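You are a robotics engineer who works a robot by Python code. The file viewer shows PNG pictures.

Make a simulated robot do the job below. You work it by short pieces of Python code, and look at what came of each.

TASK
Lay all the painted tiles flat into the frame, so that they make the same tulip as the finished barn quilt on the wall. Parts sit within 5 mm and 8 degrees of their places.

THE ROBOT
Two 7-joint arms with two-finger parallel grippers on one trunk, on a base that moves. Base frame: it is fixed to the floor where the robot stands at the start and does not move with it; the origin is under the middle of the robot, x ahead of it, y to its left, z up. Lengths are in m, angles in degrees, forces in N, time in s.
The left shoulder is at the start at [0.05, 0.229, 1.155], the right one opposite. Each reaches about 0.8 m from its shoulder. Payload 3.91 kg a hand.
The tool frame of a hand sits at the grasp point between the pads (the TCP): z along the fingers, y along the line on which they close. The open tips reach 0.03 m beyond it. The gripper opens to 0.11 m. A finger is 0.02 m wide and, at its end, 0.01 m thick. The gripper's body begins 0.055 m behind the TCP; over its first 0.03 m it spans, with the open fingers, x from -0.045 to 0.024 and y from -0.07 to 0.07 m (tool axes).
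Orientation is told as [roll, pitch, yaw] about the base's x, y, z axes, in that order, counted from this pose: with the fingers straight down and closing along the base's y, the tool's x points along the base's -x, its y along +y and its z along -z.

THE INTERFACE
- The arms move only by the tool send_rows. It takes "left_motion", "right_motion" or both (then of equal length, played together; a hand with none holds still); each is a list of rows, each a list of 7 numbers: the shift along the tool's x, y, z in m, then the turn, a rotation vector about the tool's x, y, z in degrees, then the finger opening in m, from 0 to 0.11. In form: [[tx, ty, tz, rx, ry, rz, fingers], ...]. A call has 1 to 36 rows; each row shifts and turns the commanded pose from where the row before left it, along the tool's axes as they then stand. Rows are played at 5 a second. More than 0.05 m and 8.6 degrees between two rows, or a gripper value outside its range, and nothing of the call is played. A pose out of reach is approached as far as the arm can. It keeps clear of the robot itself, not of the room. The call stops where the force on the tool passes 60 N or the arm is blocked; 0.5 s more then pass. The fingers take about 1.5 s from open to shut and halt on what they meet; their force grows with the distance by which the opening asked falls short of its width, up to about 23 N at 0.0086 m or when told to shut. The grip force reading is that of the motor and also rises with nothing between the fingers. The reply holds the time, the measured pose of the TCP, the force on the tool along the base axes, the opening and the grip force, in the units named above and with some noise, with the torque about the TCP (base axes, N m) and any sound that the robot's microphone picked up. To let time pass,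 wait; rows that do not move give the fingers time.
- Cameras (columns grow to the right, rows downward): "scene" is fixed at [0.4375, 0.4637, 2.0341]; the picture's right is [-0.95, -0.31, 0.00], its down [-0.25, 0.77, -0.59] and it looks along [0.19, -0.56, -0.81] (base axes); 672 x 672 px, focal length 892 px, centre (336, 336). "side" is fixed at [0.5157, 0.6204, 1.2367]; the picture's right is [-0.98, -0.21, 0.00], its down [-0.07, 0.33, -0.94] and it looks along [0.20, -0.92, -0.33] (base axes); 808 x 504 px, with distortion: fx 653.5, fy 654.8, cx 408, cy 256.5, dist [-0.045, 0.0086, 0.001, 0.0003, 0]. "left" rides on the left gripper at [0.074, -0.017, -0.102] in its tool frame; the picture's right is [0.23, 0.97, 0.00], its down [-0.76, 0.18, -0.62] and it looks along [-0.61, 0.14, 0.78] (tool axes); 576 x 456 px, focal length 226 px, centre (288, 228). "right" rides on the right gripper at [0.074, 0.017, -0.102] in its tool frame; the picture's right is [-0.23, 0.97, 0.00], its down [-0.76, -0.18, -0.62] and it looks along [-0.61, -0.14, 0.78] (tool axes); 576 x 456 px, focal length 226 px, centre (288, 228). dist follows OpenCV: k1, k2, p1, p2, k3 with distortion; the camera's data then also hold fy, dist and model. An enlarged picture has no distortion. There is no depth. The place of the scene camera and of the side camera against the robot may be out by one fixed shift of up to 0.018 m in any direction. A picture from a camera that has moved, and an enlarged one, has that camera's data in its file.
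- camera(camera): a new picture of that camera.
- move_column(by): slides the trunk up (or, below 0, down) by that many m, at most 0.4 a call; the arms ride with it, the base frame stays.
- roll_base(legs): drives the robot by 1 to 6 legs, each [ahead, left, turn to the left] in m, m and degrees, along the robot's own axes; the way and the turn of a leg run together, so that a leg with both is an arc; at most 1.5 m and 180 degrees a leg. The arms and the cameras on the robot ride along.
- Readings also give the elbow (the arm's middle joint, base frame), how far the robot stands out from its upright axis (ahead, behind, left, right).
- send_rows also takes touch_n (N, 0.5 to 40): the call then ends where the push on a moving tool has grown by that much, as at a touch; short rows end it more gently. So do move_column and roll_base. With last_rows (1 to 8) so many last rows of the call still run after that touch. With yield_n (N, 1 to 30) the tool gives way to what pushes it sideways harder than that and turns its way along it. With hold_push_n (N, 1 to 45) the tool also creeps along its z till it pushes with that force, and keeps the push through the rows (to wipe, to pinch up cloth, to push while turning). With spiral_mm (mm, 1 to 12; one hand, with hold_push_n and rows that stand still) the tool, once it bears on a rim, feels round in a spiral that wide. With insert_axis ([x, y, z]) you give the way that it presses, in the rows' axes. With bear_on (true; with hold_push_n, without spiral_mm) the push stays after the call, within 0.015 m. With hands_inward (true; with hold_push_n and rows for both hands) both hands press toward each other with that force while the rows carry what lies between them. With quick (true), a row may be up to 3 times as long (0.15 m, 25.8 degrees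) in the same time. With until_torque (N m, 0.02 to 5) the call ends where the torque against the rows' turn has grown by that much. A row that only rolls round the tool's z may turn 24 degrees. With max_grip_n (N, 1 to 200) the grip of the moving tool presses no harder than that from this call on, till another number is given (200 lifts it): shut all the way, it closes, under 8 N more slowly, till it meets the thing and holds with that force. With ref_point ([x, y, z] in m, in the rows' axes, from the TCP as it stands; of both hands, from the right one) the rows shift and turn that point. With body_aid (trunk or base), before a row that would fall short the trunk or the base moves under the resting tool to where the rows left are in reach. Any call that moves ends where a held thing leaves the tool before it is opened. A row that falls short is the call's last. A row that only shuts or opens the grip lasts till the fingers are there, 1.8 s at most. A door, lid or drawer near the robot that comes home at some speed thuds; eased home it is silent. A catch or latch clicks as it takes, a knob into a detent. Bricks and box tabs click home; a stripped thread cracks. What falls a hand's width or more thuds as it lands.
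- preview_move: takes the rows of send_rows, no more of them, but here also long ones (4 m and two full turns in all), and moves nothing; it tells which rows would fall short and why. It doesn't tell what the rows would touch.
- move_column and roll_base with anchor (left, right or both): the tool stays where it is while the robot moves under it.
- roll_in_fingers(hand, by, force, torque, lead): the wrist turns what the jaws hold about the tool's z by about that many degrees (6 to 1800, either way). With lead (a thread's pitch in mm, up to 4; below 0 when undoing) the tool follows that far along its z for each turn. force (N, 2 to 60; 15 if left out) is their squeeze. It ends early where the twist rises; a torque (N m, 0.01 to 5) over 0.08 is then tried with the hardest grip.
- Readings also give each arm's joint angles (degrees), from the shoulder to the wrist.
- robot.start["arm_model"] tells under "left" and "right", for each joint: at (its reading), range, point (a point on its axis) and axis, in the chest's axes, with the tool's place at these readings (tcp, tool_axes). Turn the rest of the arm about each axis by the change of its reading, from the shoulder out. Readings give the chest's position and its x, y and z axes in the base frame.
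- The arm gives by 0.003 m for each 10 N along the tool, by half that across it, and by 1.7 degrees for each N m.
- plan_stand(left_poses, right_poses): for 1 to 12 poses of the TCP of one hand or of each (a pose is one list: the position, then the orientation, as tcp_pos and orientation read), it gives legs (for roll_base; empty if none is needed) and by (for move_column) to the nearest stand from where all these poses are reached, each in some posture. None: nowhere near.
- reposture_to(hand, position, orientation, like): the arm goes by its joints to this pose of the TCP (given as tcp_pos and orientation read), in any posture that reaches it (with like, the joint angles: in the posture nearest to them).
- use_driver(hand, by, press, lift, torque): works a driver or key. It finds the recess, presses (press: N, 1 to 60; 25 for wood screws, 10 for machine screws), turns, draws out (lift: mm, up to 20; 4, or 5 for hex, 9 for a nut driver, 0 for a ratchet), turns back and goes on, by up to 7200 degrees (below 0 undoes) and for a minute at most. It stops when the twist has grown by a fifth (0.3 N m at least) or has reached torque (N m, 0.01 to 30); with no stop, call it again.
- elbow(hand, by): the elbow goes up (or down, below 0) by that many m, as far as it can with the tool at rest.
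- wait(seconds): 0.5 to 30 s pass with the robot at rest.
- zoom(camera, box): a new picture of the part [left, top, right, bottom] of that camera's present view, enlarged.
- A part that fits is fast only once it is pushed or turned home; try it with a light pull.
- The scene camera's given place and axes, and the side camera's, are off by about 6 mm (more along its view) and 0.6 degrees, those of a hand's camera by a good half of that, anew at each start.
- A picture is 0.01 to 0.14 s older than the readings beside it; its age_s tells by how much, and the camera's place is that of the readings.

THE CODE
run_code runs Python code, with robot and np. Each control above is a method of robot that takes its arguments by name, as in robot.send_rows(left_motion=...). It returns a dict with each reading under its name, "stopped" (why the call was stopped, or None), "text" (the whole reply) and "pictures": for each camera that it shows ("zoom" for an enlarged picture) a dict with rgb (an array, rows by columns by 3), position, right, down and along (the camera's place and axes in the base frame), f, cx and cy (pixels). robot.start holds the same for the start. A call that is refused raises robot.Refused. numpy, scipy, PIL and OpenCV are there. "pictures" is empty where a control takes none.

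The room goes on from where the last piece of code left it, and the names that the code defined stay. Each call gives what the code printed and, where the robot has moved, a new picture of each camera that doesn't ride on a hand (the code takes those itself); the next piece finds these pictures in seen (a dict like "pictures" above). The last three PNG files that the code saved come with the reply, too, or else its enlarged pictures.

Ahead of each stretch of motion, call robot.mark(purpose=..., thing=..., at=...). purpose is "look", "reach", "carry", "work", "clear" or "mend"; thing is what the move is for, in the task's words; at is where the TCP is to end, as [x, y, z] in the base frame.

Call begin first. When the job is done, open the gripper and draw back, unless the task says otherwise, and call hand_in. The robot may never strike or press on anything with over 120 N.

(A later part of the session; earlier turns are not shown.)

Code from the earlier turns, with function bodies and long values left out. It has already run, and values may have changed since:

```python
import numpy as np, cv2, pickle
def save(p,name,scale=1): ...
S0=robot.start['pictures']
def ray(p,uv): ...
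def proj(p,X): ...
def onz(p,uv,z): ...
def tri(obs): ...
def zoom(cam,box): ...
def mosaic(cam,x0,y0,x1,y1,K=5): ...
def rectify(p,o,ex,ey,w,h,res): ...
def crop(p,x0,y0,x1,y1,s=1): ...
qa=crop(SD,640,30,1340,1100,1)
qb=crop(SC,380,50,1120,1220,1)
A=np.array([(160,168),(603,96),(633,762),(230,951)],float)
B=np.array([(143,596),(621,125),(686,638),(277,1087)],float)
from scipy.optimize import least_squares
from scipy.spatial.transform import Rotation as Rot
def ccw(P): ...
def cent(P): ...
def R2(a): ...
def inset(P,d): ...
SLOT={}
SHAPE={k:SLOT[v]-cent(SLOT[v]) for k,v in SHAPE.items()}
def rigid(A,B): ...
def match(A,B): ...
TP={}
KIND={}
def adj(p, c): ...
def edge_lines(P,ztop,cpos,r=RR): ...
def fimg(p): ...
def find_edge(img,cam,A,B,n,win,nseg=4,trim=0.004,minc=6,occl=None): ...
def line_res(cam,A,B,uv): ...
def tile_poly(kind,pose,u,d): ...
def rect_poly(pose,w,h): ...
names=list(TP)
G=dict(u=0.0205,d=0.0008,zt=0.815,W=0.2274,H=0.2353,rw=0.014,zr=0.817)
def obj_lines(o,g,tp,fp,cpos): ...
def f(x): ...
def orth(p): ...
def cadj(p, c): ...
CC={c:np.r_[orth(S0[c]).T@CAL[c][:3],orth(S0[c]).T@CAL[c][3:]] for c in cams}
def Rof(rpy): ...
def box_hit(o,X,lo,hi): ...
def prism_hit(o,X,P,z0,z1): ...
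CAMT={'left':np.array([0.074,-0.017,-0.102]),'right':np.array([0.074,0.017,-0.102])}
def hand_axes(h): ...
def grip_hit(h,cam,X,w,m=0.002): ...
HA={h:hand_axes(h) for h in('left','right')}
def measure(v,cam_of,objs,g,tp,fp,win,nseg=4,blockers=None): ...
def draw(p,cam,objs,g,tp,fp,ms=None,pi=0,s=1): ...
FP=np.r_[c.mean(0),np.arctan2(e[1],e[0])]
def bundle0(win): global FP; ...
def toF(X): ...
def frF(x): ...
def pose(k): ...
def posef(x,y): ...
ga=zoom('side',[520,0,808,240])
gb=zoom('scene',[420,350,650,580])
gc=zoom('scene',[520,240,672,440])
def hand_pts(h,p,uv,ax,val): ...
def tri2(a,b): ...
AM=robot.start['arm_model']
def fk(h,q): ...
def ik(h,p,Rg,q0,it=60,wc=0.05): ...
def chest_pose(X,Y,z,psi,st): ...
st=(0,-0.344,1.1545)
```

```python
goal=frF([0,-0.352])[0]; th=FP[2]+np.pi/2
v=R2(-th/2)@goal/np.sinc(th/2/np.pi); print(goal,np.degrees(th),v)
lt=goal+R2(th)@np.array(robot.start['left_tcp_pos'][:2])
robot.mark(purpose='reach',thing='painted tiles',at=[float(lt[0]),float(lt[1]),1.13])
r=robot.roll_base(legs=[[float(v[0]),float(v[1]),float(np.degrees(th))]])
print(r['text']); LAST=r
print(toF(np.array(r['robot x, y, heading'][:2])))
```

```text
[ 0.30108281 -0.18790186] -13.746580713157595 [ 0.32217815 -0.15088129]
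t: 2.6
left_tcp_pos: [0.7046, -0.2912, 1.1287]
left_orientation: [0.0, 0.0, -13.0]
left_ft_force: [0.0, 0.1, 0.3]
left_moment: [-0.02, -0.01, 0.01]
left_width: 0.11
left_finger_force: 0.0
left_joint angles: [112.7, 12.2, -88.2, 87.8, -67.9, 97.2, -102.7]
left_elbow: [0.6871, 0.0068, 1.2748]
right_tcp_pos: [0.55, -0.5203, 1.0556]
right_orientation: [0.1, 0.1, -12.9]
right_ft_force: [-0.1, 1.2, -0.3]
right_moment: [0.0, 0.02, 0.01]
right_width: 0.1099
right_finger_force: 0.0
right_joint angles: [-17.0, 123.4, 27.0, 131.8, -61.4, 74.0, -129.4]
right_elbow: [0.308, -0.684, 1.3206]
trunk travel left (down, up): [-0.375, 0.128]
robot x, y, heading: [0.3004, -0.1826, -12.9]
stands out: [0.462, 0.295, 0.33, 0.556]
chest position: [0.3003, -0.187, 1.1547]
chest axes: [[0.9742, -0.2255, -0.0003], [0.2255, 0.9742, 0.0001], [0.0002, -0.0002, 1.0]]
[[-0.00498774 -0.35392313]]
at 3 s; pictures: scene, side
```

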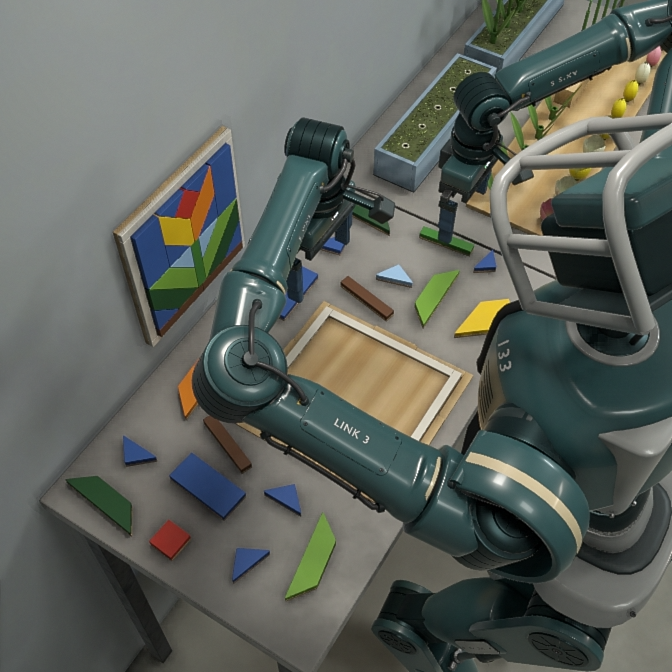

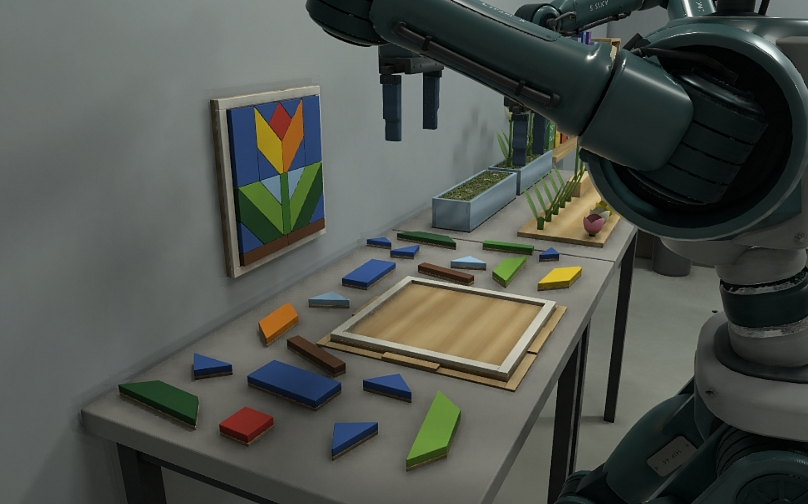

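```python
def snap(h,K=2.5,box=(0,0,576,310)):
    bw,bh=int(576/K),int(456/K); x0,y0,x1,y1=box
    xs=np.linspace(x0,x1-bw,max(1,int(np.ceil((x1-x0-bw)/(bw*0.9)))+1)); ys=np.linspace(y0,y1-bh,max(1,int(np.ceil((y1-y0-bh)/(bh*0.9)))+1))
    base=robot.camera(camera=h)['pictures'][h]
    big=dict(position=base['position'],right=base['right'],down=base['down'],along=base['along'],f=base['f']*K,cx=(base['cx']-x0)*K,cy=(base['cy']-y0)*K)
    w,hh_=int((x1-x0)*K),int((y1-y0)*K); acc=np.zeros((hh_,w,3),np.float32); wt=np.zeros((hh_,w),np.float32)
    for y in ys:
        for x in xs:
            z=zoom(h,[int(x),int(y),int(x)+bw,int(y)+bh]); s=big['f']/z['f']
            M=np.array([[s,0,big['cx']-s*z['cx']+0.5*s-0.5],[0,s,big['cy']-s*z['cy']+0.5*s-0.5]])
            hh,ww=z['rgb'].shape[:2]; wy=np.minimum(np.arange(hh),np.arange(hh)[::-1]); wx=np.minimum(np.arange(ww),np.arange(ww)[::-1])
            W_=np.clip(np.minimum(wy[:,None],wx[None,:])-1,0,50).astype(np.float32)
            a=cv2.warpAffine(z['rgb'].astype(np.float32),M,(w,hh_),flags=cv2.INTER_CUBIC); b=cv2.warpAffine(W_,M,(w,hh_))
            acc+=a*b[...,None]; wt+=b
    big['rgb']=np.clip(acc/np.maximum(wt,1e-6)[...,None],0,255).astype(np.uint8)
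    return big
def T4(R,t): M=np.eye(4); M[:3,:3]=R; M[:3,3]=t; return M
def camT(p): return T4(orth(p),p['position'])
def withT(p,T):
    q=dict(p); q['position']=T[:3,3].copy(); q['right'],q['down'],q['along']=T[:3,:3].T; return q
def dT(c): return T4(Rot.from_rotvec(c[3:6]).as_matrix(),c[:3])
def logT(T): return np.r_[T[:3,3],Rot.from_matrix(T[:3,:3]).as_rotvec()]
inv=np.linalg.inv
ZT={k:None for k in names}   # top height where it differs from a tile on the table
def obj_lines(o,g,tp,fp,cpos):
    if o=='fin': return edge_lines(rect_poly(fp,g['W'],g['H'])[::-1],g['zr'],cpos)
    if o=='fout': return edge_lines(rect_poly(fp,g['W']+2*g['rw'],g['H']+2*g['rw']),g['zr'],cpos)
    return edge_lines(tile_poly(KIND[o],tp[o],g['u'],g['d']),g['zt']+(ZT.get(o) or 0),cpos)
def meas_lines(p,cam,lines,win,occl=None,step=0.012,minc=6):
    img=fimg(p); out=[]
    for key,(A_,B_,n,nr) in lines:
        ns=max(2,int(np.linalg.norm(B_-A_)/step))
        for uv,t,c in find_edge(img,cam,A_,B_,n,win,ns,trim=0.003,occl=occl,minc=minc):
            out.append(dict(key=key,uv=uv,ray=np.array([(uv[0]-p['cx'])/p['f'],(uv[1]-p['cy'])/p['f'],1]),A=A_,B=B_,near=nr,c=c,t=t))
    return out
def rob(r): return np.sign(r)*np.sqrt(np.log1p(r*r))
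def lres(T,rays,A_,B_):
    N=np.cross(rays@T[:3,:3].T,B_-A_); N/=np.linalg.norm(N,axis=1)[:,None]; return np.sum(N*(A_-T[:3,3]),1)
def locate(h,p,T,w,objs,wins=(0.004,0.002,0.001,0.0007),extra=None,sp=0.003,sr=0.006):
    T0_=T.copy()
    for win in wins:
        cam=withT(p,T)
        lines=[((o,i),l) for o in objs for i,l in enumerate(obj_lines(o,G,TP,FP,cam['position']))]
        oc=lambda cam,X: grip_hit(h,cam,X,w).any() or (extra is not None and extra(cam,X))
        ms=meas_lines(p,cam,lines,win,oc)
        rays=np.array([m['ray'] for m in ms]); A_=np.array([m['A'] for m in ms]); B_=np.array([m['B'] for m in ms]); sg=np.array([2 if m['near'] else 1 for m in ms])*max(0.00012,win/8)
        def f(x):
            Tx=T@dT(x); e=logT(inv(T0_)@Tx); return np.r_[rob(lres(Tx,rays,A_,B_)/sg),e[:3]/sp,e[3:]/sr]
        r=least_squares(f,np.zeros(6),x_scale=0.001); T=T@dT(r.x)
    e=lres(T,rays,A_,B_)
    for m,ei in zip(ms,e): m['e']=ei
    return T,ms,np.median(np.abs(e))*1000
def drawv(p,T,lines,ms,s=1):
    im=cv2.resize(np.ascontiguousarray(p['rgb']),None,fx=s,fy=s,interpolation=cv2.INTER_CUBIC); cam=withT(p,T)
    for A_,B_,n,nr in lines:
        if min((A_-cam['position'])@cam['along'],(B_-cam['position'])@cam['along'])<0.02: continue
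        uv=((proj(cam,[A_,B_])*s-0.5)*16).astype(int); cv2.line(im,tuple(map(int,uv[0])),tuple(map(int,uv[1])),(255,0,255),1,cv2.LINE_AA,4)
    for m in ms: cv2.circle(im,tuple(int(a) for a in m['uv']*s),2,(0,255,255) if abs(m.get('e',0))<0.0003 else (255,0,0),-1)
    return im
VIEWS=[]
for h in('left','right'):
    p=snap(h); T0_=camT(p)@dT(CC[h])
    T,ms,e=locate(h,p,T0_,0.11,names+['fin','fout'])
    print(h,len(ms),e,logT(inv(camT(p))@T).round(4),CC[h].round(4))
    VIEWS.append(dict(h=h,Tr=camT(p),Tv=T,ms=ms,p=p))
    save(drawv(p,T,[l for o in names+['fin','fout'] for l in obj_lines(o,G,TP,FP,T[:3,3])],ms),h+'.png')
```

```text
left 350 0.07178045134115935 [ 0.0028 -0.0011 -0.0046 -0.0024  0.0029  0.0002] [ 0.0025 -0.0018 -0.0032 -0.0011  0.002  -0.0007]
right 181 0.07043891447811035 [ 0.003   0.0006  0.0073  0.0022 -0.0015  0.0027] [0.0006 0.0019 0.0038 0.0009 0.0014 0.0045]
at 3 s; pictures: left.png, right.png
```

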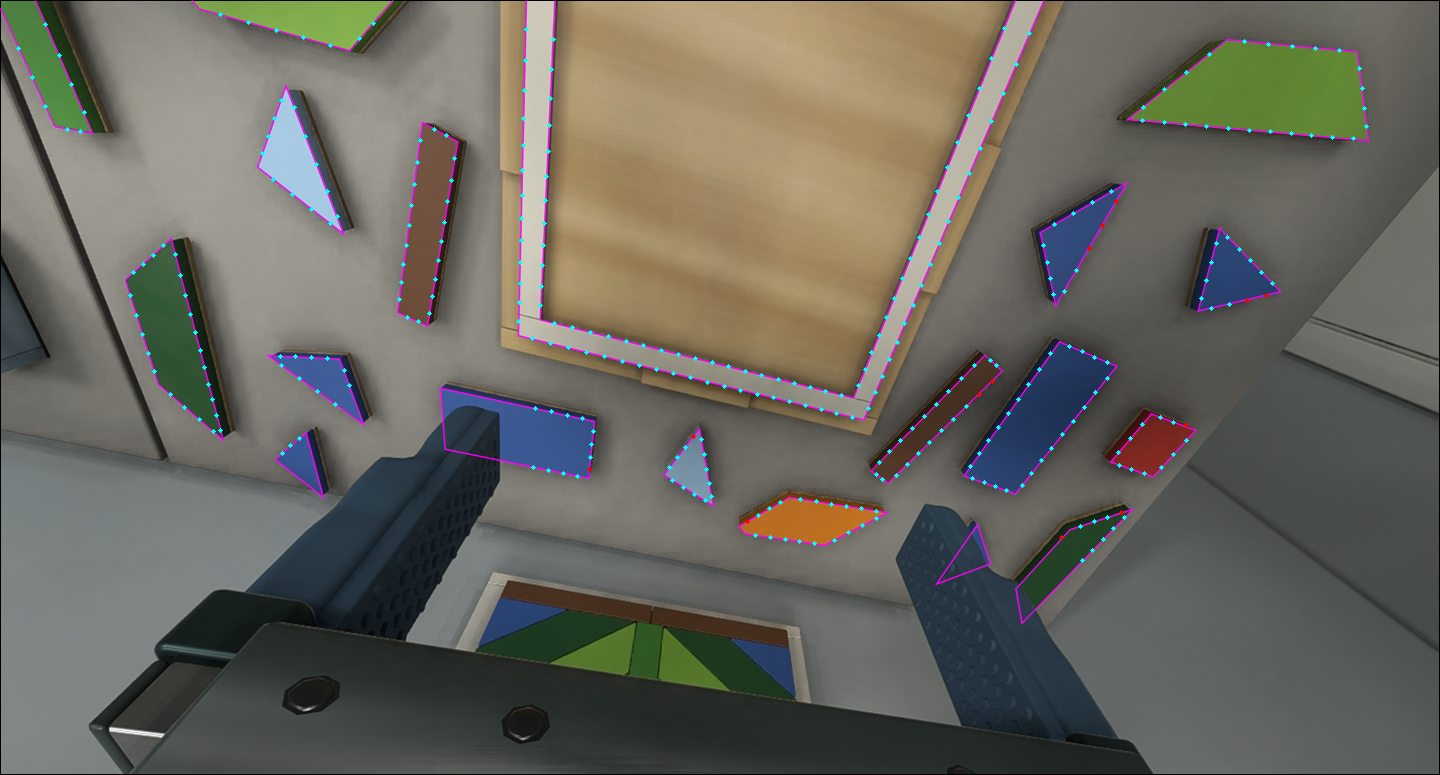

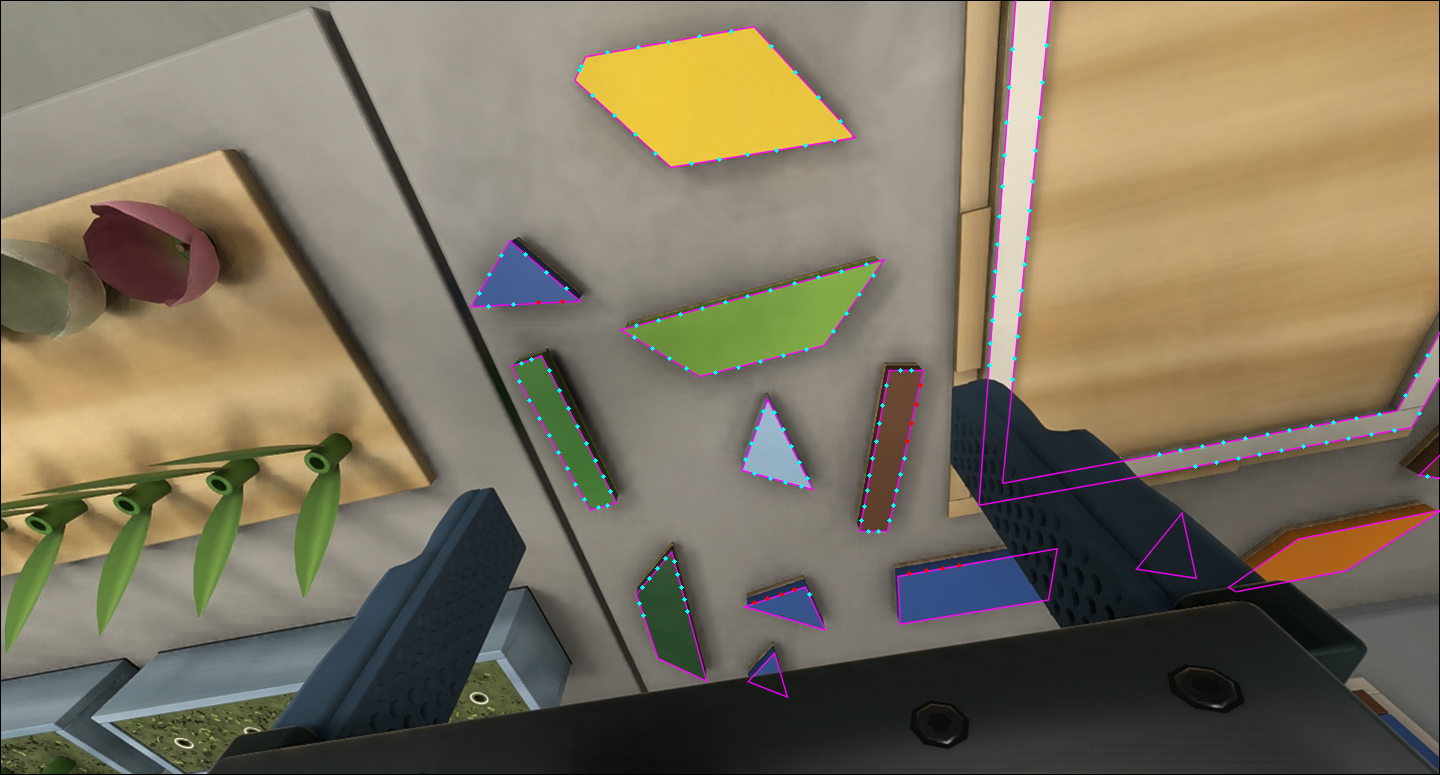

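```python
fa=zoom('side',[345,70,480,154]); save(fa,'a.png',2)
fl=zoom('left',[160,130,416,332]); fr=zoom('right',[160,130,416,332]); save(fl,'b.png',2.5); save(fr,'c.png',2.5)
fa_z=fa
```

```text
at 3 s; pictures: a.png, b.png, c.png
```

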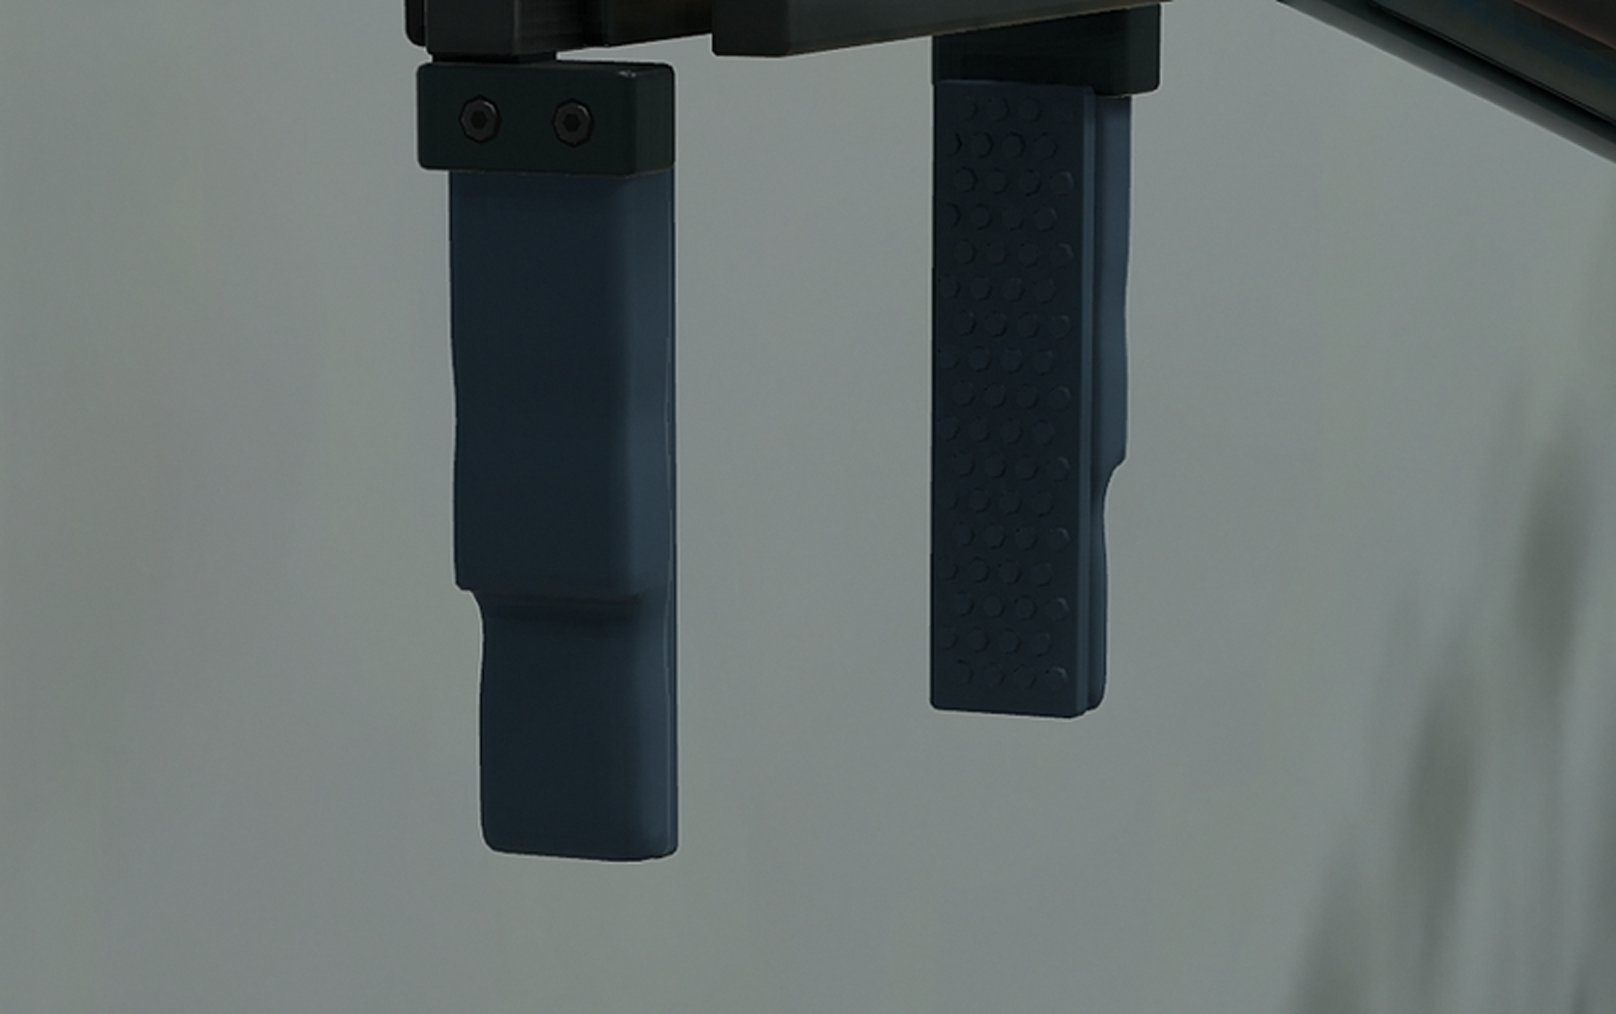

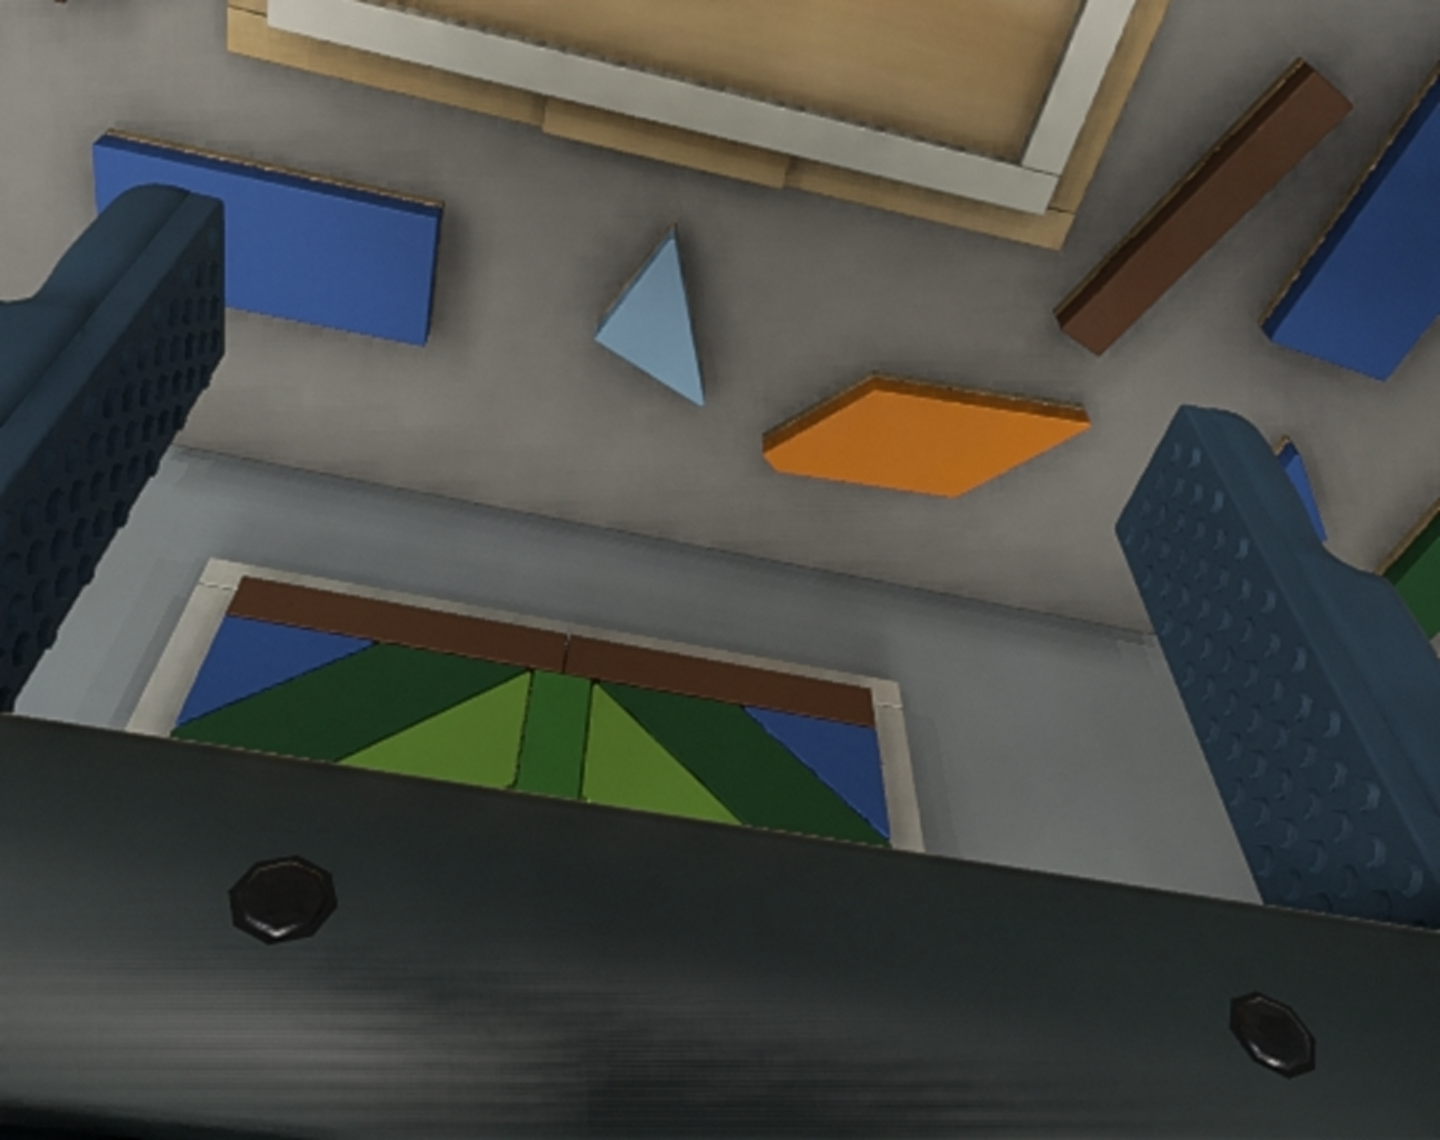

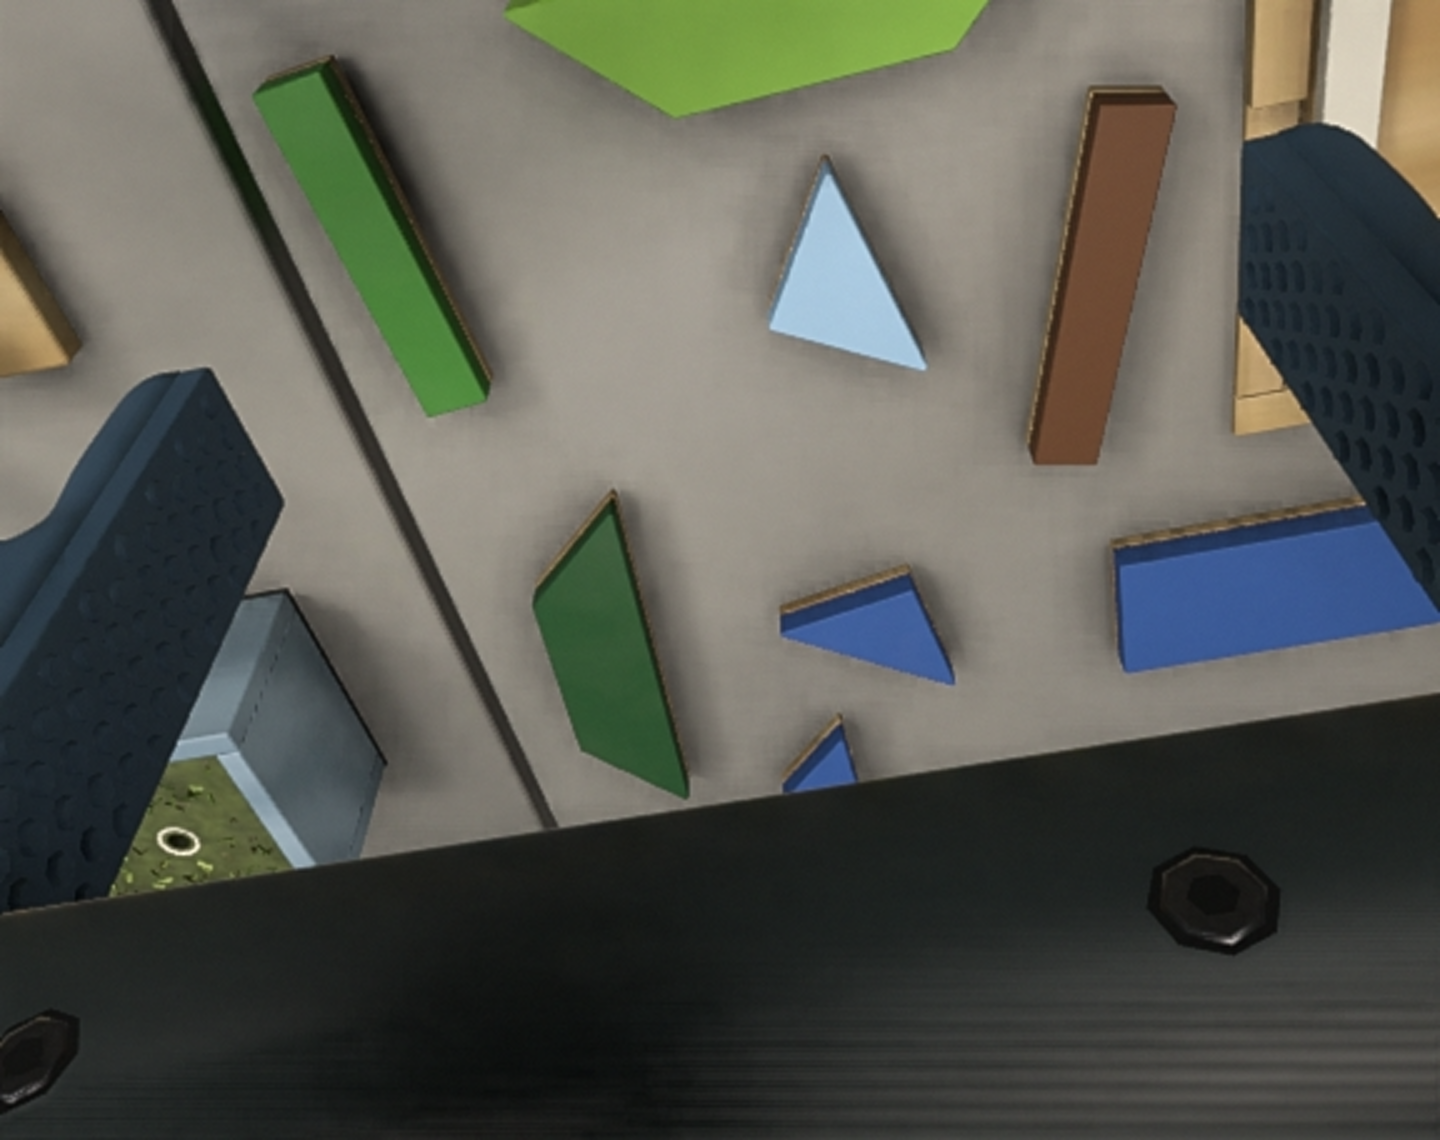

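```python
Tl=VIEWS[0]['Tv']; cl=withT(fl,Tl); cs=cadj(fa_z,CC['side'])
Tt=T4(Rof(LAST['left_orientation']),LAST['left_tcp_pos'])
print('camera in tool by readings',(inv(Tt)@camT(fl))[:3,3].round(4),' by vision',(inv(Tt)@Tl)[:3,3].round(4))
for a,b in [((223,201),(1078,718)),((223,358),(930,709)),((1184,404),(678,855))]:
    X,r=tri([(cl,np.array(a)/2.5),(cs,np.array(b)/2)]); print((inv(Tt)@np.r_[X,1])[:3].round(4),r)
# same pad corners and screws in both hand cameras, on the tool's planes
for h,p,pts in (('left',fl,[(223,201),(223,358),(1184,404),(1114,528)]),('right',fr,[(210,367),(285,503),(1242,143),(1238,316)])):
    Tt=T4(Rof(LAST[h+'_orientation']),LAST[h+'_tcp_pos']); Tc=inv(Tt)@camT(p); print(h,Tc[:3,3].round(4))
    print(onz(withT(p,Tc),np.array(pts)/2.5,0.03).round(4))
```

```text
camera in tool by readings [ 0.0736 -0.0172 -0.1008]  by vision [ 0.0779 -0.0153 -0.1037]
[ 0.0123 -0.0545  0.0261] [array([-0.4, -1.8]), array([-1.8, -0.7])]
[-0.0075 -0.0547  0.0262] [array([-0.3, -1.5]), array([-1.6, -0.8])]
[0.0121 0.0573 0.0262] [array([-0.1, -1.2]), array([-1.4, -1. ])]
left [ 0.0736 -0.0172 -0.1008]
[[ 0.0074 -0.0571  0.03  ]
 [-0.0125 -0.0573  0.03  ]
 [ 0.0073  0.0554  0.03  ]
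 [-0.0121  0.0549  0.03  ]]
right [ 0.0737  0.0164 -0.1041]
[[ 0.0115 -0.0619  0.03  ]
 [-0.0096 -0.062   0.03  ]
 [ 0.0113  0.0593  0.03  ]
 [-0.0099  0.0592  0.03  ]]
at 3 s; pictures: none, as the robot has not moved
```

```python
def tcpT(r,h): return T4(Rof(r[h+'_orientation']),r[h+'_tcp_pos'])
for v in VIEWS: v['Tt']=tcpT(LAST,v['h']); v['wt']=1
for h in('left','right'): VIEWS.append(dict(h=h,Tr=camT(S0[h]),Tv=camT(S0[h])@dT(CC[h]),Tt=tcpT(robot.start,h),wt=0.5))
PADS={'left':(fl,[(223,201),(223,358),(1184,404),(1114,528)]),'right':(fr,[(210,367),(285,503),(1242,143),(1238,316)])}
PADX=np.array([(0.0099,-0.0559,0.03),(-0.0099,-0.0559,0.03),(0.0099,0.0559,0.03),(-0.0099,0.0559,0.03)])
XH={h:inv(tcpT(robot.start,h))@camT(S0[h]) for h in('left','right')}; YW=np.eye(4)
PIV=T4(np.eye(3),[0.65,-0.27,0.85])
def handeye(show=True):
    global YW
    def un(x): return {'left':XH['left']@dT(x[:6]),'right':XH['right']@dT(x[6:12])},PIV@dT(x[12:18])@inv(PIV)@YW
    def f(x):
        X,Y=un(x); r=[]
        for v in VIEWS:
            e=logT(inv(Y@v['Tt'])@v['Tv']@inv(X[v['h']])); r+=list(e[:3]/0.0007*v['wt'])+list(e[3:]/0.002*v['wt'])
        for h,(p,pts) in PADS.items(): r+=list(((proj(withT(p,X[h]),PADX)-np.array(pts)/2.5)/0.7).ravel())
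        return np.array(r)
    r=least_squares(f,np.zeros(18),x_scale=0.001); X,YW=un(r.x); XH.update(X)
    for h in X: CAMT[h]=X[h][:3,3].copy(); HA[h]=X[h][:3,:3].T.copy()
    if show:
        print({h:XH[h][:3,3].round(4) for h in XH},'W-B',(logT(inv(PIV)@YW@PIV)*1000).round(1))
        for v in VIEWS[-12:]: print(v['h'],(logT(inv(YW@v['Tt'])@v['Tv']@inv(XH[v['h']]))*1000).round(1))
        print('pads',r.fun[-16:].round(1))
handeye()
# grasps: closing direction and grasp point in each shape's own axes
CLOSE={'brown':90,'tri':45,'trap':45,'rect':0,'stem':0,'yel':45,'ora':135,'red':45,'stri':90}
def grasp_local(kind,along=0.0):
    P=inset(SHAPE[kind]*G['u'],G['d']); a=np.radians(CLOSE[kind]); n=np.array([np.cos(a),np.sin(a)]); t=np.array([-n[1],n[0]])
    s=P@n; return n*(s.max()+s.min())/2+t*along, s.max()-s.min()
SLOTANG={'brownL':0,'brownR':0,'cornerL':0,'cornerR':90,'underL':0,'underR':90,'lbL':180,'lbR':270,'dgL':0,'dgR':90,'lgL':180,'lgR':270,'topL':0,'topR':0,'rectL':0,'rectR':0,'petalL':0,'petalR':0,'stem':0,'red':0}
# tile, hand, slot, hand's yaw at the pick and at the place (against the table's normal)
PLAN=[('brA','left','brownL',158.6,90),('brB','right','brownR',-192.5,-90),('tA','left','cornerL',-2,45),('tC','left','cornerR',180,135),('dgB','right','dgL',-3.3,-135),('dgA','left','dgR',-6.2,-45),
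('lgB','right','lgR',-88.7,-45),('lgA','left','lgL',100,225),('stem','right','stem',5.3,0),('lbA','left','lbL',22.3,45),('lbB','right','lbR',-164.3,-45),('rectA','left','rectL',-5.9,0),('rectB','right','rectR',-89.4,0),
('tB','left','underR',73,-45),('tD','right','underL',-123.8,-135),('yel','right','petalL',-95.2,-135),('ora','left','petalR',93.8,-45),('sB','right','topL',-99.9,-90),('sA','right','topR',2.2,-90),('red','left','red',-4.2,45)]
YAW0=np.degrees(FP[2])+90
def toolT(xy,z,psi,tilt=0): return T4(Rof([0,0,YAW0+psi])@Rot.from_euler('y',tilt,degrees=True).as_matrix(),np.r_[xy,z])
def slot_xy(s): return frF(cent(SLOT[s])*G['u'])[0]
CH=T4(np.array(LAST['chest axes']).T,LAST['chest position'])
def ikW(h,T,q0,dz=0,**k):
    C=CH.copy(); C[2,3]+=dz; M=inv(C)@inv(YW)@T; return ik(h,M[:3,3],M[:3,:3],q0,**k)
rs=np.random.RandomState(0)
for i in range(10):
    rg=np.array(AM['right']['range']); q,e,pt=ikW('right',toolT(TP['brB'][:2],0.9,-120),rs.uniform(rg[:,0],rg[:,1])*0.7,0.07,it=100)
    if e<0.002: print(q.round(0),pt[3].round(2))
```

```text
{'left': array([ 0.0766, -0.0173, -0.0994]), 'right': array([ 0.0676,  0.0159, -0.0937])} W-B [-2.3  1.4  4.  -1.6  5.  -1.2]
left [ 0.6  0.  -0.1  0.3  0.8  0.2]
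right [-0.9  0.3  0.  -0.6  0.2  3. ]
left [-0.3 -0.6  2.3  1.  -2.1 -2.4]
right [ 2.1 -0.5 -1.8 -3.7 -0.6 -1. ]
pads [-0.4 -0.3  0.6  0.  -0.3 -0.5  0.2  1.1 -0.4 -0.1  1.   1.3 -0.3 -0.9
 -0.3 -0.3]
[  35.   32.  -42.  103.   48. -106.  165.] [ 0.22 -0.38 -0.21]
[  75.   44.  -96.  103. -105.   76.    2.] [ 0.28 -0.43 -0.06]
[  74.   45.  -94.  103. -105.   77.    1.] [ 0.27 -0.43 -0.07]
at 3 s; pictures: none, as the robot has not moved
```

```python
def handeye(show=True,n=12):
    global YW
    def un(x): return {'left':XH['left']@dT(x[:6]),'right':XH['right']@dT(x[6:12])},PIV@dT(x[12:18])@inv(PIV)@YW
    def f(x):
        X,Y=un(x); r=list(logT(Y)[3:5]/0.0003)
        for v in VIEWS:
            e=logT(inv(Y@v['Tt'])@v['Tv']@inv(X[v['h']])); r+=list(e[:3]/0.0007*v['wt'])+list(e[3:]/0.002*v['wt'])
        for h,(p,pts) in PADS.items(): r+=list(((proj(withT(p,X[h]),PADX)-np.array(pts)/2.5)/0.7).ravel())
        return np.array(r)
    r=least_squares(f,np.zeros(18),x_scale=0.001); X,YW=un(r.x); XH.update(X)
    for h in X: CAMT[h]=X[h][:3,3].copy(); HA[h]=X[h][:3,:3].T.copy()
    if show:
        print({h:XH[h][:3,3].round(4) for h in XH},'W-B',(logT(inv(PIV)@YW@PIV)*1000).round(1))
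        for v in VIEWS[-n:]: print(v['h'],(logT(inv(YW@v['Tt'])@v['Tv']@inv(XH[v['h']]))*1000).round(1))
        print('pads',r.fun[-16:].round(1))
handeye()
for dz in (0,0.07):
    print('dz',dz)
    for k,h,s,p0,p1 in PLAN:
        o=[]
        for xy,z,ps in ((TP[k][:2],0.864,p0),(TP[k][:2],0.92,p0),(slot_xy(s),0.92,p1),(slot_xy(s),0.875,p1)):
            az=-50 if h=='left' else 50
            j7=(ps-180-az) if h=='left' else (az-180-ps)
            q,e,pt=ikW(h,toolT(xy,z,ps),[80,35,-95,90,-100,78,np.clip(j7,-160,160)],dz,it=40,wc=0.02); o.append('j4 %3d j7 %4d e%3d'%(q[3],q[6],e*1000))
        print('%-6s'%k,h[0],' | '.join(o))
```

```text
{'left': array([ 0.076 , -0.0169, -0.0997]), 'right': array([ 0.067 ,  0.0162, -0.094 ])} W-B [-1.3  1.8  4.5 -0.   0.  -0.7]
left [ 0.4  0.1  0.6  0.7  0.7 -0.1]
right [-0.7  0.2 -0.3 -0.1  0.2  2.7]
left [-0.6 -0.5  1.9  0.4 -1.7 -2.7]
right [ 2.1 -0.5 -2.9 -4.3 -0.2 -1.2]
pads [-0.6 -0.5  0.4  0.  -0.2 -0.5  0.4  1.5 -0.2 -0.4  1.1  1.2 -0.5 -0.9
 -0.3 -0.1]
dz 0
brA    l j4  94 j7   35 e  0 | j4  97 j7   36 e  0 | j4 134 j7   20 e  0 | j4 131 j7   19 e  0
brB    r j4 105 j7   74 e  0 | j4 108 j7   75 e  0 | j4 136 j7   21 e  0 | j4 133 j7   19 e  0
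tA     l j4  61 j7 -153 e  0 | j4  64 j7 -152 e  0 | j4 134 j7  -33 e  0 | j4 132 j7  -35 e  0
tC     l j4 124 j7   71 e  0 | j4 127 j7   71 e  0 | j4 105 j7   64 e  0 | j4 103 j7   62 e  0
dgB    r j4  71 j7 -153 e  0 | j4  74 j7 -152 e  0 | j4 108 j7   61 e  0 | j4 106 j7   60 e  0
dgA    l j4  61 j7 -166 e  0 | j4  64 j7 -165 e  0 | j4 106 j7 -119 e  0 | j4 104 j7 -120 e  0
lgB    r j4 126 j7  -28 e  0 | j4 129 j7  -28 e  0 | j4 123 j7  -37 e  0 | j4 121 j7  -38 e  0
lgA    l j4 141 j7  -11 e  0 | j4 144 j7  -11 e  8 | j4 121 j7  141 e  0 | j4 119 j7  140 e  0
stem   r j4 112 j7 -148 e  0 | j4 114 j7 -149 e  0 | j4 118 j7  -77 e  0 | j4 116 j7  -78 e  0
lbA    l j4  52 j7 -106 e  0 | j4  56 j7 -105 e  0 | j4 114 j7  -41 e  0 | j4 112 j7  -41 e  0
lbB    r j4 110 j7   38 e  0 | j4 112 j7   39 e  0 | j4 116 j7  -40 e  0 | j4 114 j7  -41 e  0
rectA  l j4  99 j7 -135 e  0 | j4 102 j7 -135 e  0 | j4 106 j7 -103 e  0 | j4 104 j7 -103 e  0
rectB  r j4  68 j7  -43 e  0 | j4  71 j7  -42 e  0 | j4 107 j7 -103 e  0 | j4 105 j7 -103 e  0
tB     l j4 124 j7  -56 e  0 | j4 127 j7  -56 e  0 | j4  97 j7 -134 e  0 | j4  95 j7 -135 e  0
tD     r j4  75 j7  -20 e  0 | j4  78 j7  -19 e  0 | j4  99 j7   46 e  0 | j4  97 j7   45 e  0
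yel    r j4 144 j7  -12 e  6 | j4 144 j7  -13 e 38 | j4  94 j7   39 e  0 | j4  92 j7   38 e  0
ora    l j4  57 j7  -44 e  0 | j4  60 j7  -42 e  0 | j4  92 j7 -141 e  0 | j4  90 j7 -142 e  0
sB     r j4 129 j7  -37 e  0 | j4 132 j7  -39 e  0 | j4  83 j7  -15 e  0 | j4  81 j7  -15 e  0
sA     r j4  42 j7 -165 e  0 | j4  47 j7 -163 e  0 | j4  91 j7  -17 e  0 | j4  89 j7  -17 e  0
red    l j4  97 j7 -148 e  0 | j4 100 j7 -148 e  0 | j4  90 j7  -57 e  0 | j4  88 j7  -58 e  0
dz 0.07
brA    l j4  88 j7   33 e  0 | j4  93 j7   35 e  0 | j4 130 j7   17 e  0 | j4 125 j7   14 e  0
brB    r j4  99 j7   73 e  0 | j4 104 j7   74 e  0 | j4 131 j7   18 e  0 | j4 126 j7   14 e  0
tA     l j4  53 j7 -156 e  0 | j4  59 j7 -154 e  0 | j4 130 j7  -36 e  0 | j4 125 j7  -38 e  0
tC     l j4 118 j7   70 e  0 | j4 123 j7   71 e  0 | j4 101 j7   61 e  0 | j4  98 j7   58 e  0
dgB    r j4  64 j7 -155 e  0 | j4  70 j7 -153 e  0 | j4 104 j7   58 e  0 | j4 100 j7   56 e  0
dgA    l j4  53 j7 -170 e  0 | j4  59 j7 -167 e  0 | j4 102 j7 -121 e  0 | j4  99 j7 -122 e  0
lgB    r j4 120 j7  -27 e  0 | j4 125 j7  -28 e  0 | j4 119 j7  -39 e  0 | j4 115 j7  -41 e  0
lgA    l j4 133 j7  -10 e  0 | j4 140 j7  -11 e  0 | j4 117 j7  138 e  0 | j4 113 j7  136 e  0
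stem   r j4 105 j7 -148 e  0 | j4 111 j7 -148 e  0 | j4 114 j7  -79 e  0 | j4 110 j7  -81 e  0
lbA    l j4  43 j7 -111 e  0 | j4  51 j7 -107 e  0 | j4 110 j7  -42 e  0 | j4 106 j7  -44 e  0
lbB    r j4 104 j7   38 e  0 | j4 109 j7   38 e  0 | j4 112 j7  -42 e  0 | j4 108 j7  -43 e  0
rectA  l j4  93 j7 -136 e  0 | j4  99 j7 -135 e  0 | j4 102 j7 -104 e  0 | j4  98 j7 -105 e  0
rectB  r j4  61 j7  -46 e  0 | j4  67 j7  -43 e  0 | j4 104 j7 -103 e  0 | j4 100 j7 -105 e  0
tB     l j4 117 j7  -55 e  0 | j4 123 j7  -55 e  0 | j4  94 j7 -135 e  0 | j4  90 j7 -137 e  0
tD     r j4  68 j7  -22 e  0 | j4  74 j7  -20 e  0 | j4  96 j7   44 e  0 | j4  92 j7   42 e  0
yel    r j4 136 j7  -11 e  0 | j4 143 j7  -12 e  0 | j4  91 j7   37 e  0 | j4  87 j7   36 e  0
ora    l j4  48 j7  -47 e  0 | j4  55 j7  -44 e  0 | j4  88 j7 -142 e  0 | j4  84 j7 -143 e  0
sB     r j4 122 j7  -34 e  0 | j4 128 j7  -37 e  0 | j4  79 j7  -16 e  0 | j4  75 j7  -18 e  0
sA     r j4  30 j7 -171 e  0 | j4  41 j7 -166 e  0 | j4  87 j7  -18 e  0 | j4  83 j7  -19 e  0
red    l j4  91 j7 -149 e  0 | j4  96 j7 -148 e  0 | j4  86 j7  -59 e  0 | j4  82 j7  -60 e  0
at 3 s; pictures: none, as the robot has not moved
```

```python
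def prof(t,t0,T,ramp):
    """0..1 with smooth speed ramps"""
    ramp=min(ramp,T/2); u=np.clip(t-t0,0,T); v=1/(T-ramp)
    def up(x): return v*(x/2-ramp/(2*np.pi)*np.sin(np.pi*x/ramp))
    return up(u) if u<ramp else (1-up(T-u) if u>T-ramp else v*(u-ramp/2))
def psi_of(T,near):
    y=T[:3,1]; a=np.degrees(np.arctan2(-y[0],y[1]))-YAW0
    return near+(a-near+180)%360-180
def to_rows(T0_,Ts,ws):
    rows=[]; P=T0_
    for T,w in zip(Ts,ws):
        e=logT(inv(P)@T); rows.append([*map(float,e[:3]),*map(float,np.degrees(e[3:])),float(np.clip(w,0,0.11))]); P=T
    return rows
def arc(Ta,Tb,psa,psb,ztop,w0,w1,tl=0.8,lead=0.5,td=0.8,vmax=0.2,wmax=39,bow=None,tw=None):
    """lift, travel, come down; blended"""
    pa,pb=Ta[:3,3],Tb[:3,3]; up=max(ztop-pa[2],0); dn=pb[2]-(pa[2]+up)
    if up<0.004: lead=0
    tl=max(tl,up/0.12+0.3); td=max(td,abs(dn)/0.15+0.5)
    Tt=max(np.linalg.norm((pb-pa)[:2])/vmax,abs(psb-psa)/wmax,0.4)+0.5
    tend=max(lead+Tt+0.1,lead+td); n=int(np.ceil(tend/0.2-1e-6)); tend=n*0.2; Tt=tend-lead-0.1
    Ra=Rof([0,0,YAW0+psa]).T@Ta[:3,:3]; Rb=Rof([0,0,YAW0+psb]).T@Tb[:3,:3]; dr=Rot.from_matrix(Ra.T@Rb).as_rotvec()
    Ts=[];ws=[]
    for i in range(1,n+1):
        t=i*0.2; s=prof(t,lead,Tt,0.5); p=pa+(pb-pa)*s; p[2]=pa[2]+up*prof(t,0,tl,tl/2)+dn*prof(t,tend-td,td,0.5)
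        if bow is not None: p[:2]+=np.array(bow)*np.sin(np.pi*s)
        Ts.append(T4(Rof([0,0,YAW0+psa+(psb-psa)*s])@Ra@Rot.from_rotvec(dr*s).as_matrix(),p)); ws.append(w0+(w1-w0)*prof(t,lead if tw is None else tw,min(1.4,Tt),0.3))
    return Ts,ws
EST={}; PSI={'left':0.7,'right':0.8}; WID={'left':0.11,'right':0.11}; LOG=[]
def send(h,Ts,ws,**kw):
    global LAST
    rows=to_rows(EST[h],Ts,ws); r=robot.send_rows(**{h+'_motion':rows},**kw); LAST=r
    Tm=YW@tcpT(r,h); e=logT(inv(Ts[-1])@Tm)
    EST[h]=Ts[-1].copy() if not r['stopped'] else Tm; WID[h]=ws[-1]; PSI[h]=psi_of(EST[h],psi_of(Ts[len(Ts)//2],PSI[h]))
    LOG.append(dict(h=h,goal=Ts[-1],r={k:v for k,v in r.items() if k!='pictures'}))
    print(h,'t',r['t'],'stop',r['stopped'],'| off mm',(e[:3]*1000).round(1),'deg',np.degrees(e[3:]).round(2),'| F',r[h+'_ft_force'],'w',r[h+'_width'],'grip',r[h+'_finger_force'],'| j',np.round(r[h+'_joint angles']).astype(int),'chest z',r['chest position'][2])
    extra=[l for l in r['text'].split('\n') if not any(l.startswith(a) for a in('t:','left_','right_','trunk travel','robot x','stands out','chest '))]
    if extra: print('  ',extra)
    return r
def preview(h,Ts,ws):
    r=robot.preview_move(**{h+'_motion':to_rows(EST[h],Ts,ws)}); return r['text']
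def mark(purpose,thing,T): robot.mark(purpose=purpose,thing=thing,at=[float(round(a,4)) for a in (inv(YW)@T)[:3,3]])
WORD={'br':'brown tile','t':'blue triangle tile','dg':'dark green tile','lg':'light green tile','lb':'light blue triangle tile','rect':'blue rectangle tile','s':'small blue triangle tile','stem':'green stem tile','yel':'yellow petal tile','ora':'orange petal tile','red':'red square tile'}
word=lambda k: WORD.get(k) or WORD[k[:-1]]
PL={p[0]:p for p in PLAN}; OPT={k:{} for k in names}
def pick_T(k,dz):
    """tool pose with the finger tips dz over the tile's top"""
    o=OPT[k]; g,w=grasp_local(KIND[k],o.get('along',0)); xy=R2(TP[k][2])@g+TP[k][:2]+np.array(o.get('shift',[0,0]))
    a=np.degrees(TP[k][2]-FP[2])+CLOSE[KIND[k]]; ps=PL[k][3]+(a-PL[k][3]+90)%180-90
    T=toolT(xy,G['zt']+(ZT[k] or 0)+dz,ps,o.get('tilt',0)); T[:3,3]-=T[:3,2]*0.03
    return T,ps,w
def reach(k,ztop=None,go=True,**kw):
    h=PL[k][1]; T,ps,w=pick_T(k,0.022); Ts,ws=arc(EST[h],T,PSI[h],ps,ztop or 0.915,WID[h],w+OPT[k].get('open',0.016),**kw)
    pv=preview(h,Ts,ws); print(len(Ts),pv)
    if go: mark('reach',word(k),T); send(h,Ts,ws); PSI[h]=ps
T,ps,w=pick_T('brA',0.022); mark('reach',word('brA'),T)
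LAST=robot.move_column(by=0.07); print(LAST['text'])
for h in('left','right'): EST[h]=YW@tcpT(LAST,h)
reach('brA',go=False)
```

```text
t: 4.0
left_tcp_pos: [0.704, -0.2904, 1.198]
left_orientation: [0.0, 0.0, -13.0]
left_ft_force: [-0.2, -0.2, 0.7]
left_moment: [0.03, 0.02, -0.01]
left_width: 0.11
left_finger_force: 0.0
left_joint angles: [112.4, 12.3, -88.1, 88.0, -68.2, 97.2, -102.5]
left_elbow: [0.6912, 0.0052, 1.342]
right_tcp_pos: [0.5507, -0.521, 1.1265]
right_orientation: [0.1, 0.1, -13.0]
right_ft_force: [-0.5, 0.5, 0.1]
right_moment: [-0.02, 0.01, -0.02]
right_width: 0.1099
right_finger_force: 0.0
right_joint angles: [-17.2, 123.3, 26.9, 131.9, -61.6, 73.8, -129.3]
right_elbow: [0.3091, -0.6848, 1.3912]
trunk travel left (down, up): [-0.445, 0.058]
robot x, y, heading: [0.3008, -0.1829, -12.9]
stands out: [0.462, 0.295, 0.33, 0.556]
chest position: [0.3023, -0.1869, 1.2266]
chest axes: [[0.9742, -0.2256, -0.0002], [0.2256, 0.9742, 0.0001], [0.0002, -0.0001, 1.0]]
24 every row is in reach
at 4 s; pictures: scene, side
```

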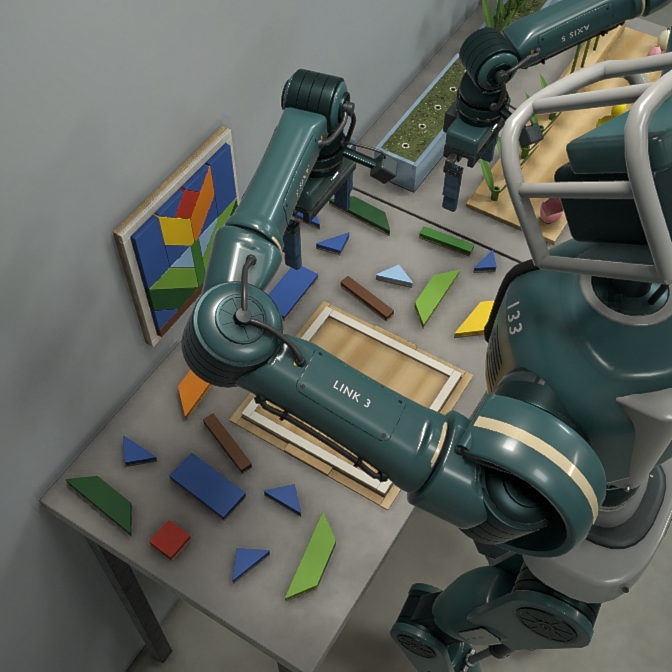

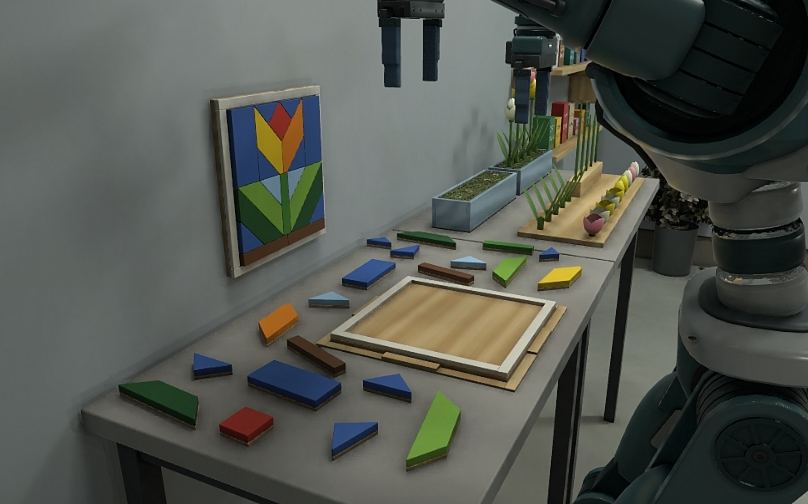

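```python
HELD={'left':None,'right':None}; PIC={}
def static_objs(T,rad=0.6):
    return [k for k in names if k not in HELD.values() and np.linalg.norm(TP[k][:2]-T[:2,3])<rad]+['fin','fout']
def look(h,add=True,show=True,objs=None,extra=None,wins=(0.003,0.0015,0.0008,0.0006)):
    p=snap(h); PIC[h]=p; Tt=tcpT(LAST,h); T0_=YW@Tt@XH[h]; objs=objs or static_objs(T0_)
    T,ms,e=locate(h,p,T0_,LAST[h+'_width'],objs,wins=wins,extra=extra)
    Tn=T@inv(XH[h]); d=logT(inv(EST[h])@Tn); d2=logT(inv(YW@Tt)@Tn)
    print('look',h,len(ms),'med %.3f'%e,'vs aim',(d[:3]*1000).round(2),np.degrees(d[3:]).round(2),'vs reading',(d2[:3]*1000).round(2),np.degrees(d2[3:]).round(2))
    if add: VIEWS.append(dict(h=h,Tr=camT(p),Tv=T,Tt=Tt,wt=1,ms=ms,TP={k:v.copy() for k,v in TP.items()},ZT=dict(ZT)))
    EST[h]=Tn; p['T']=T; p['ms']=ms
    if show: save(drawv(p,T,[l for o in objs for l in obj_lines(o,G,TP,FP,T[:3,3])],ms),h+'.png')
    return p
look('left',show=False); look('right',show=False)
Ts,ws=None,None
reach('brA',td=3.5)
look('left')
```

```text
look left 372 med 0.086 vs aim [-0.92 -0.4   1.46] [ 0.04  0.03 -0.02] vs reading [-0.92 -0.4   1.46] [ 0.04  0.03 -0.02]
look right 249 med 0.092 vs aim [0.28 0.97 2.13] [ 0.05 -0.09  0.08] vs reading [0.28 0.97 2.13] [ 0.05 -0.09  0.08]
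24 every row is in reach
left t 9.1 stop None | off mm [-0.2  0.4 -1.6] deg [ 0.3  -0.2   0.07] | F [1.0, 0.2, 0.8] w 0.0354 grip 0.0 | j [  93   32 -121   92  -88   60   37] chest z 1.2227
   ["left joints allow a turn about the tool's z of: [200.0, -140.0]"]
look left 88 med 0.070 vs aim [-1.08  2.46 -1.65] [0.3  0.11 0.02] vs reading [-0.89  2.07 -0.04] [ 0.01  0.31 -0.04]
at 9 s; pictures: scene, side, left.png
```

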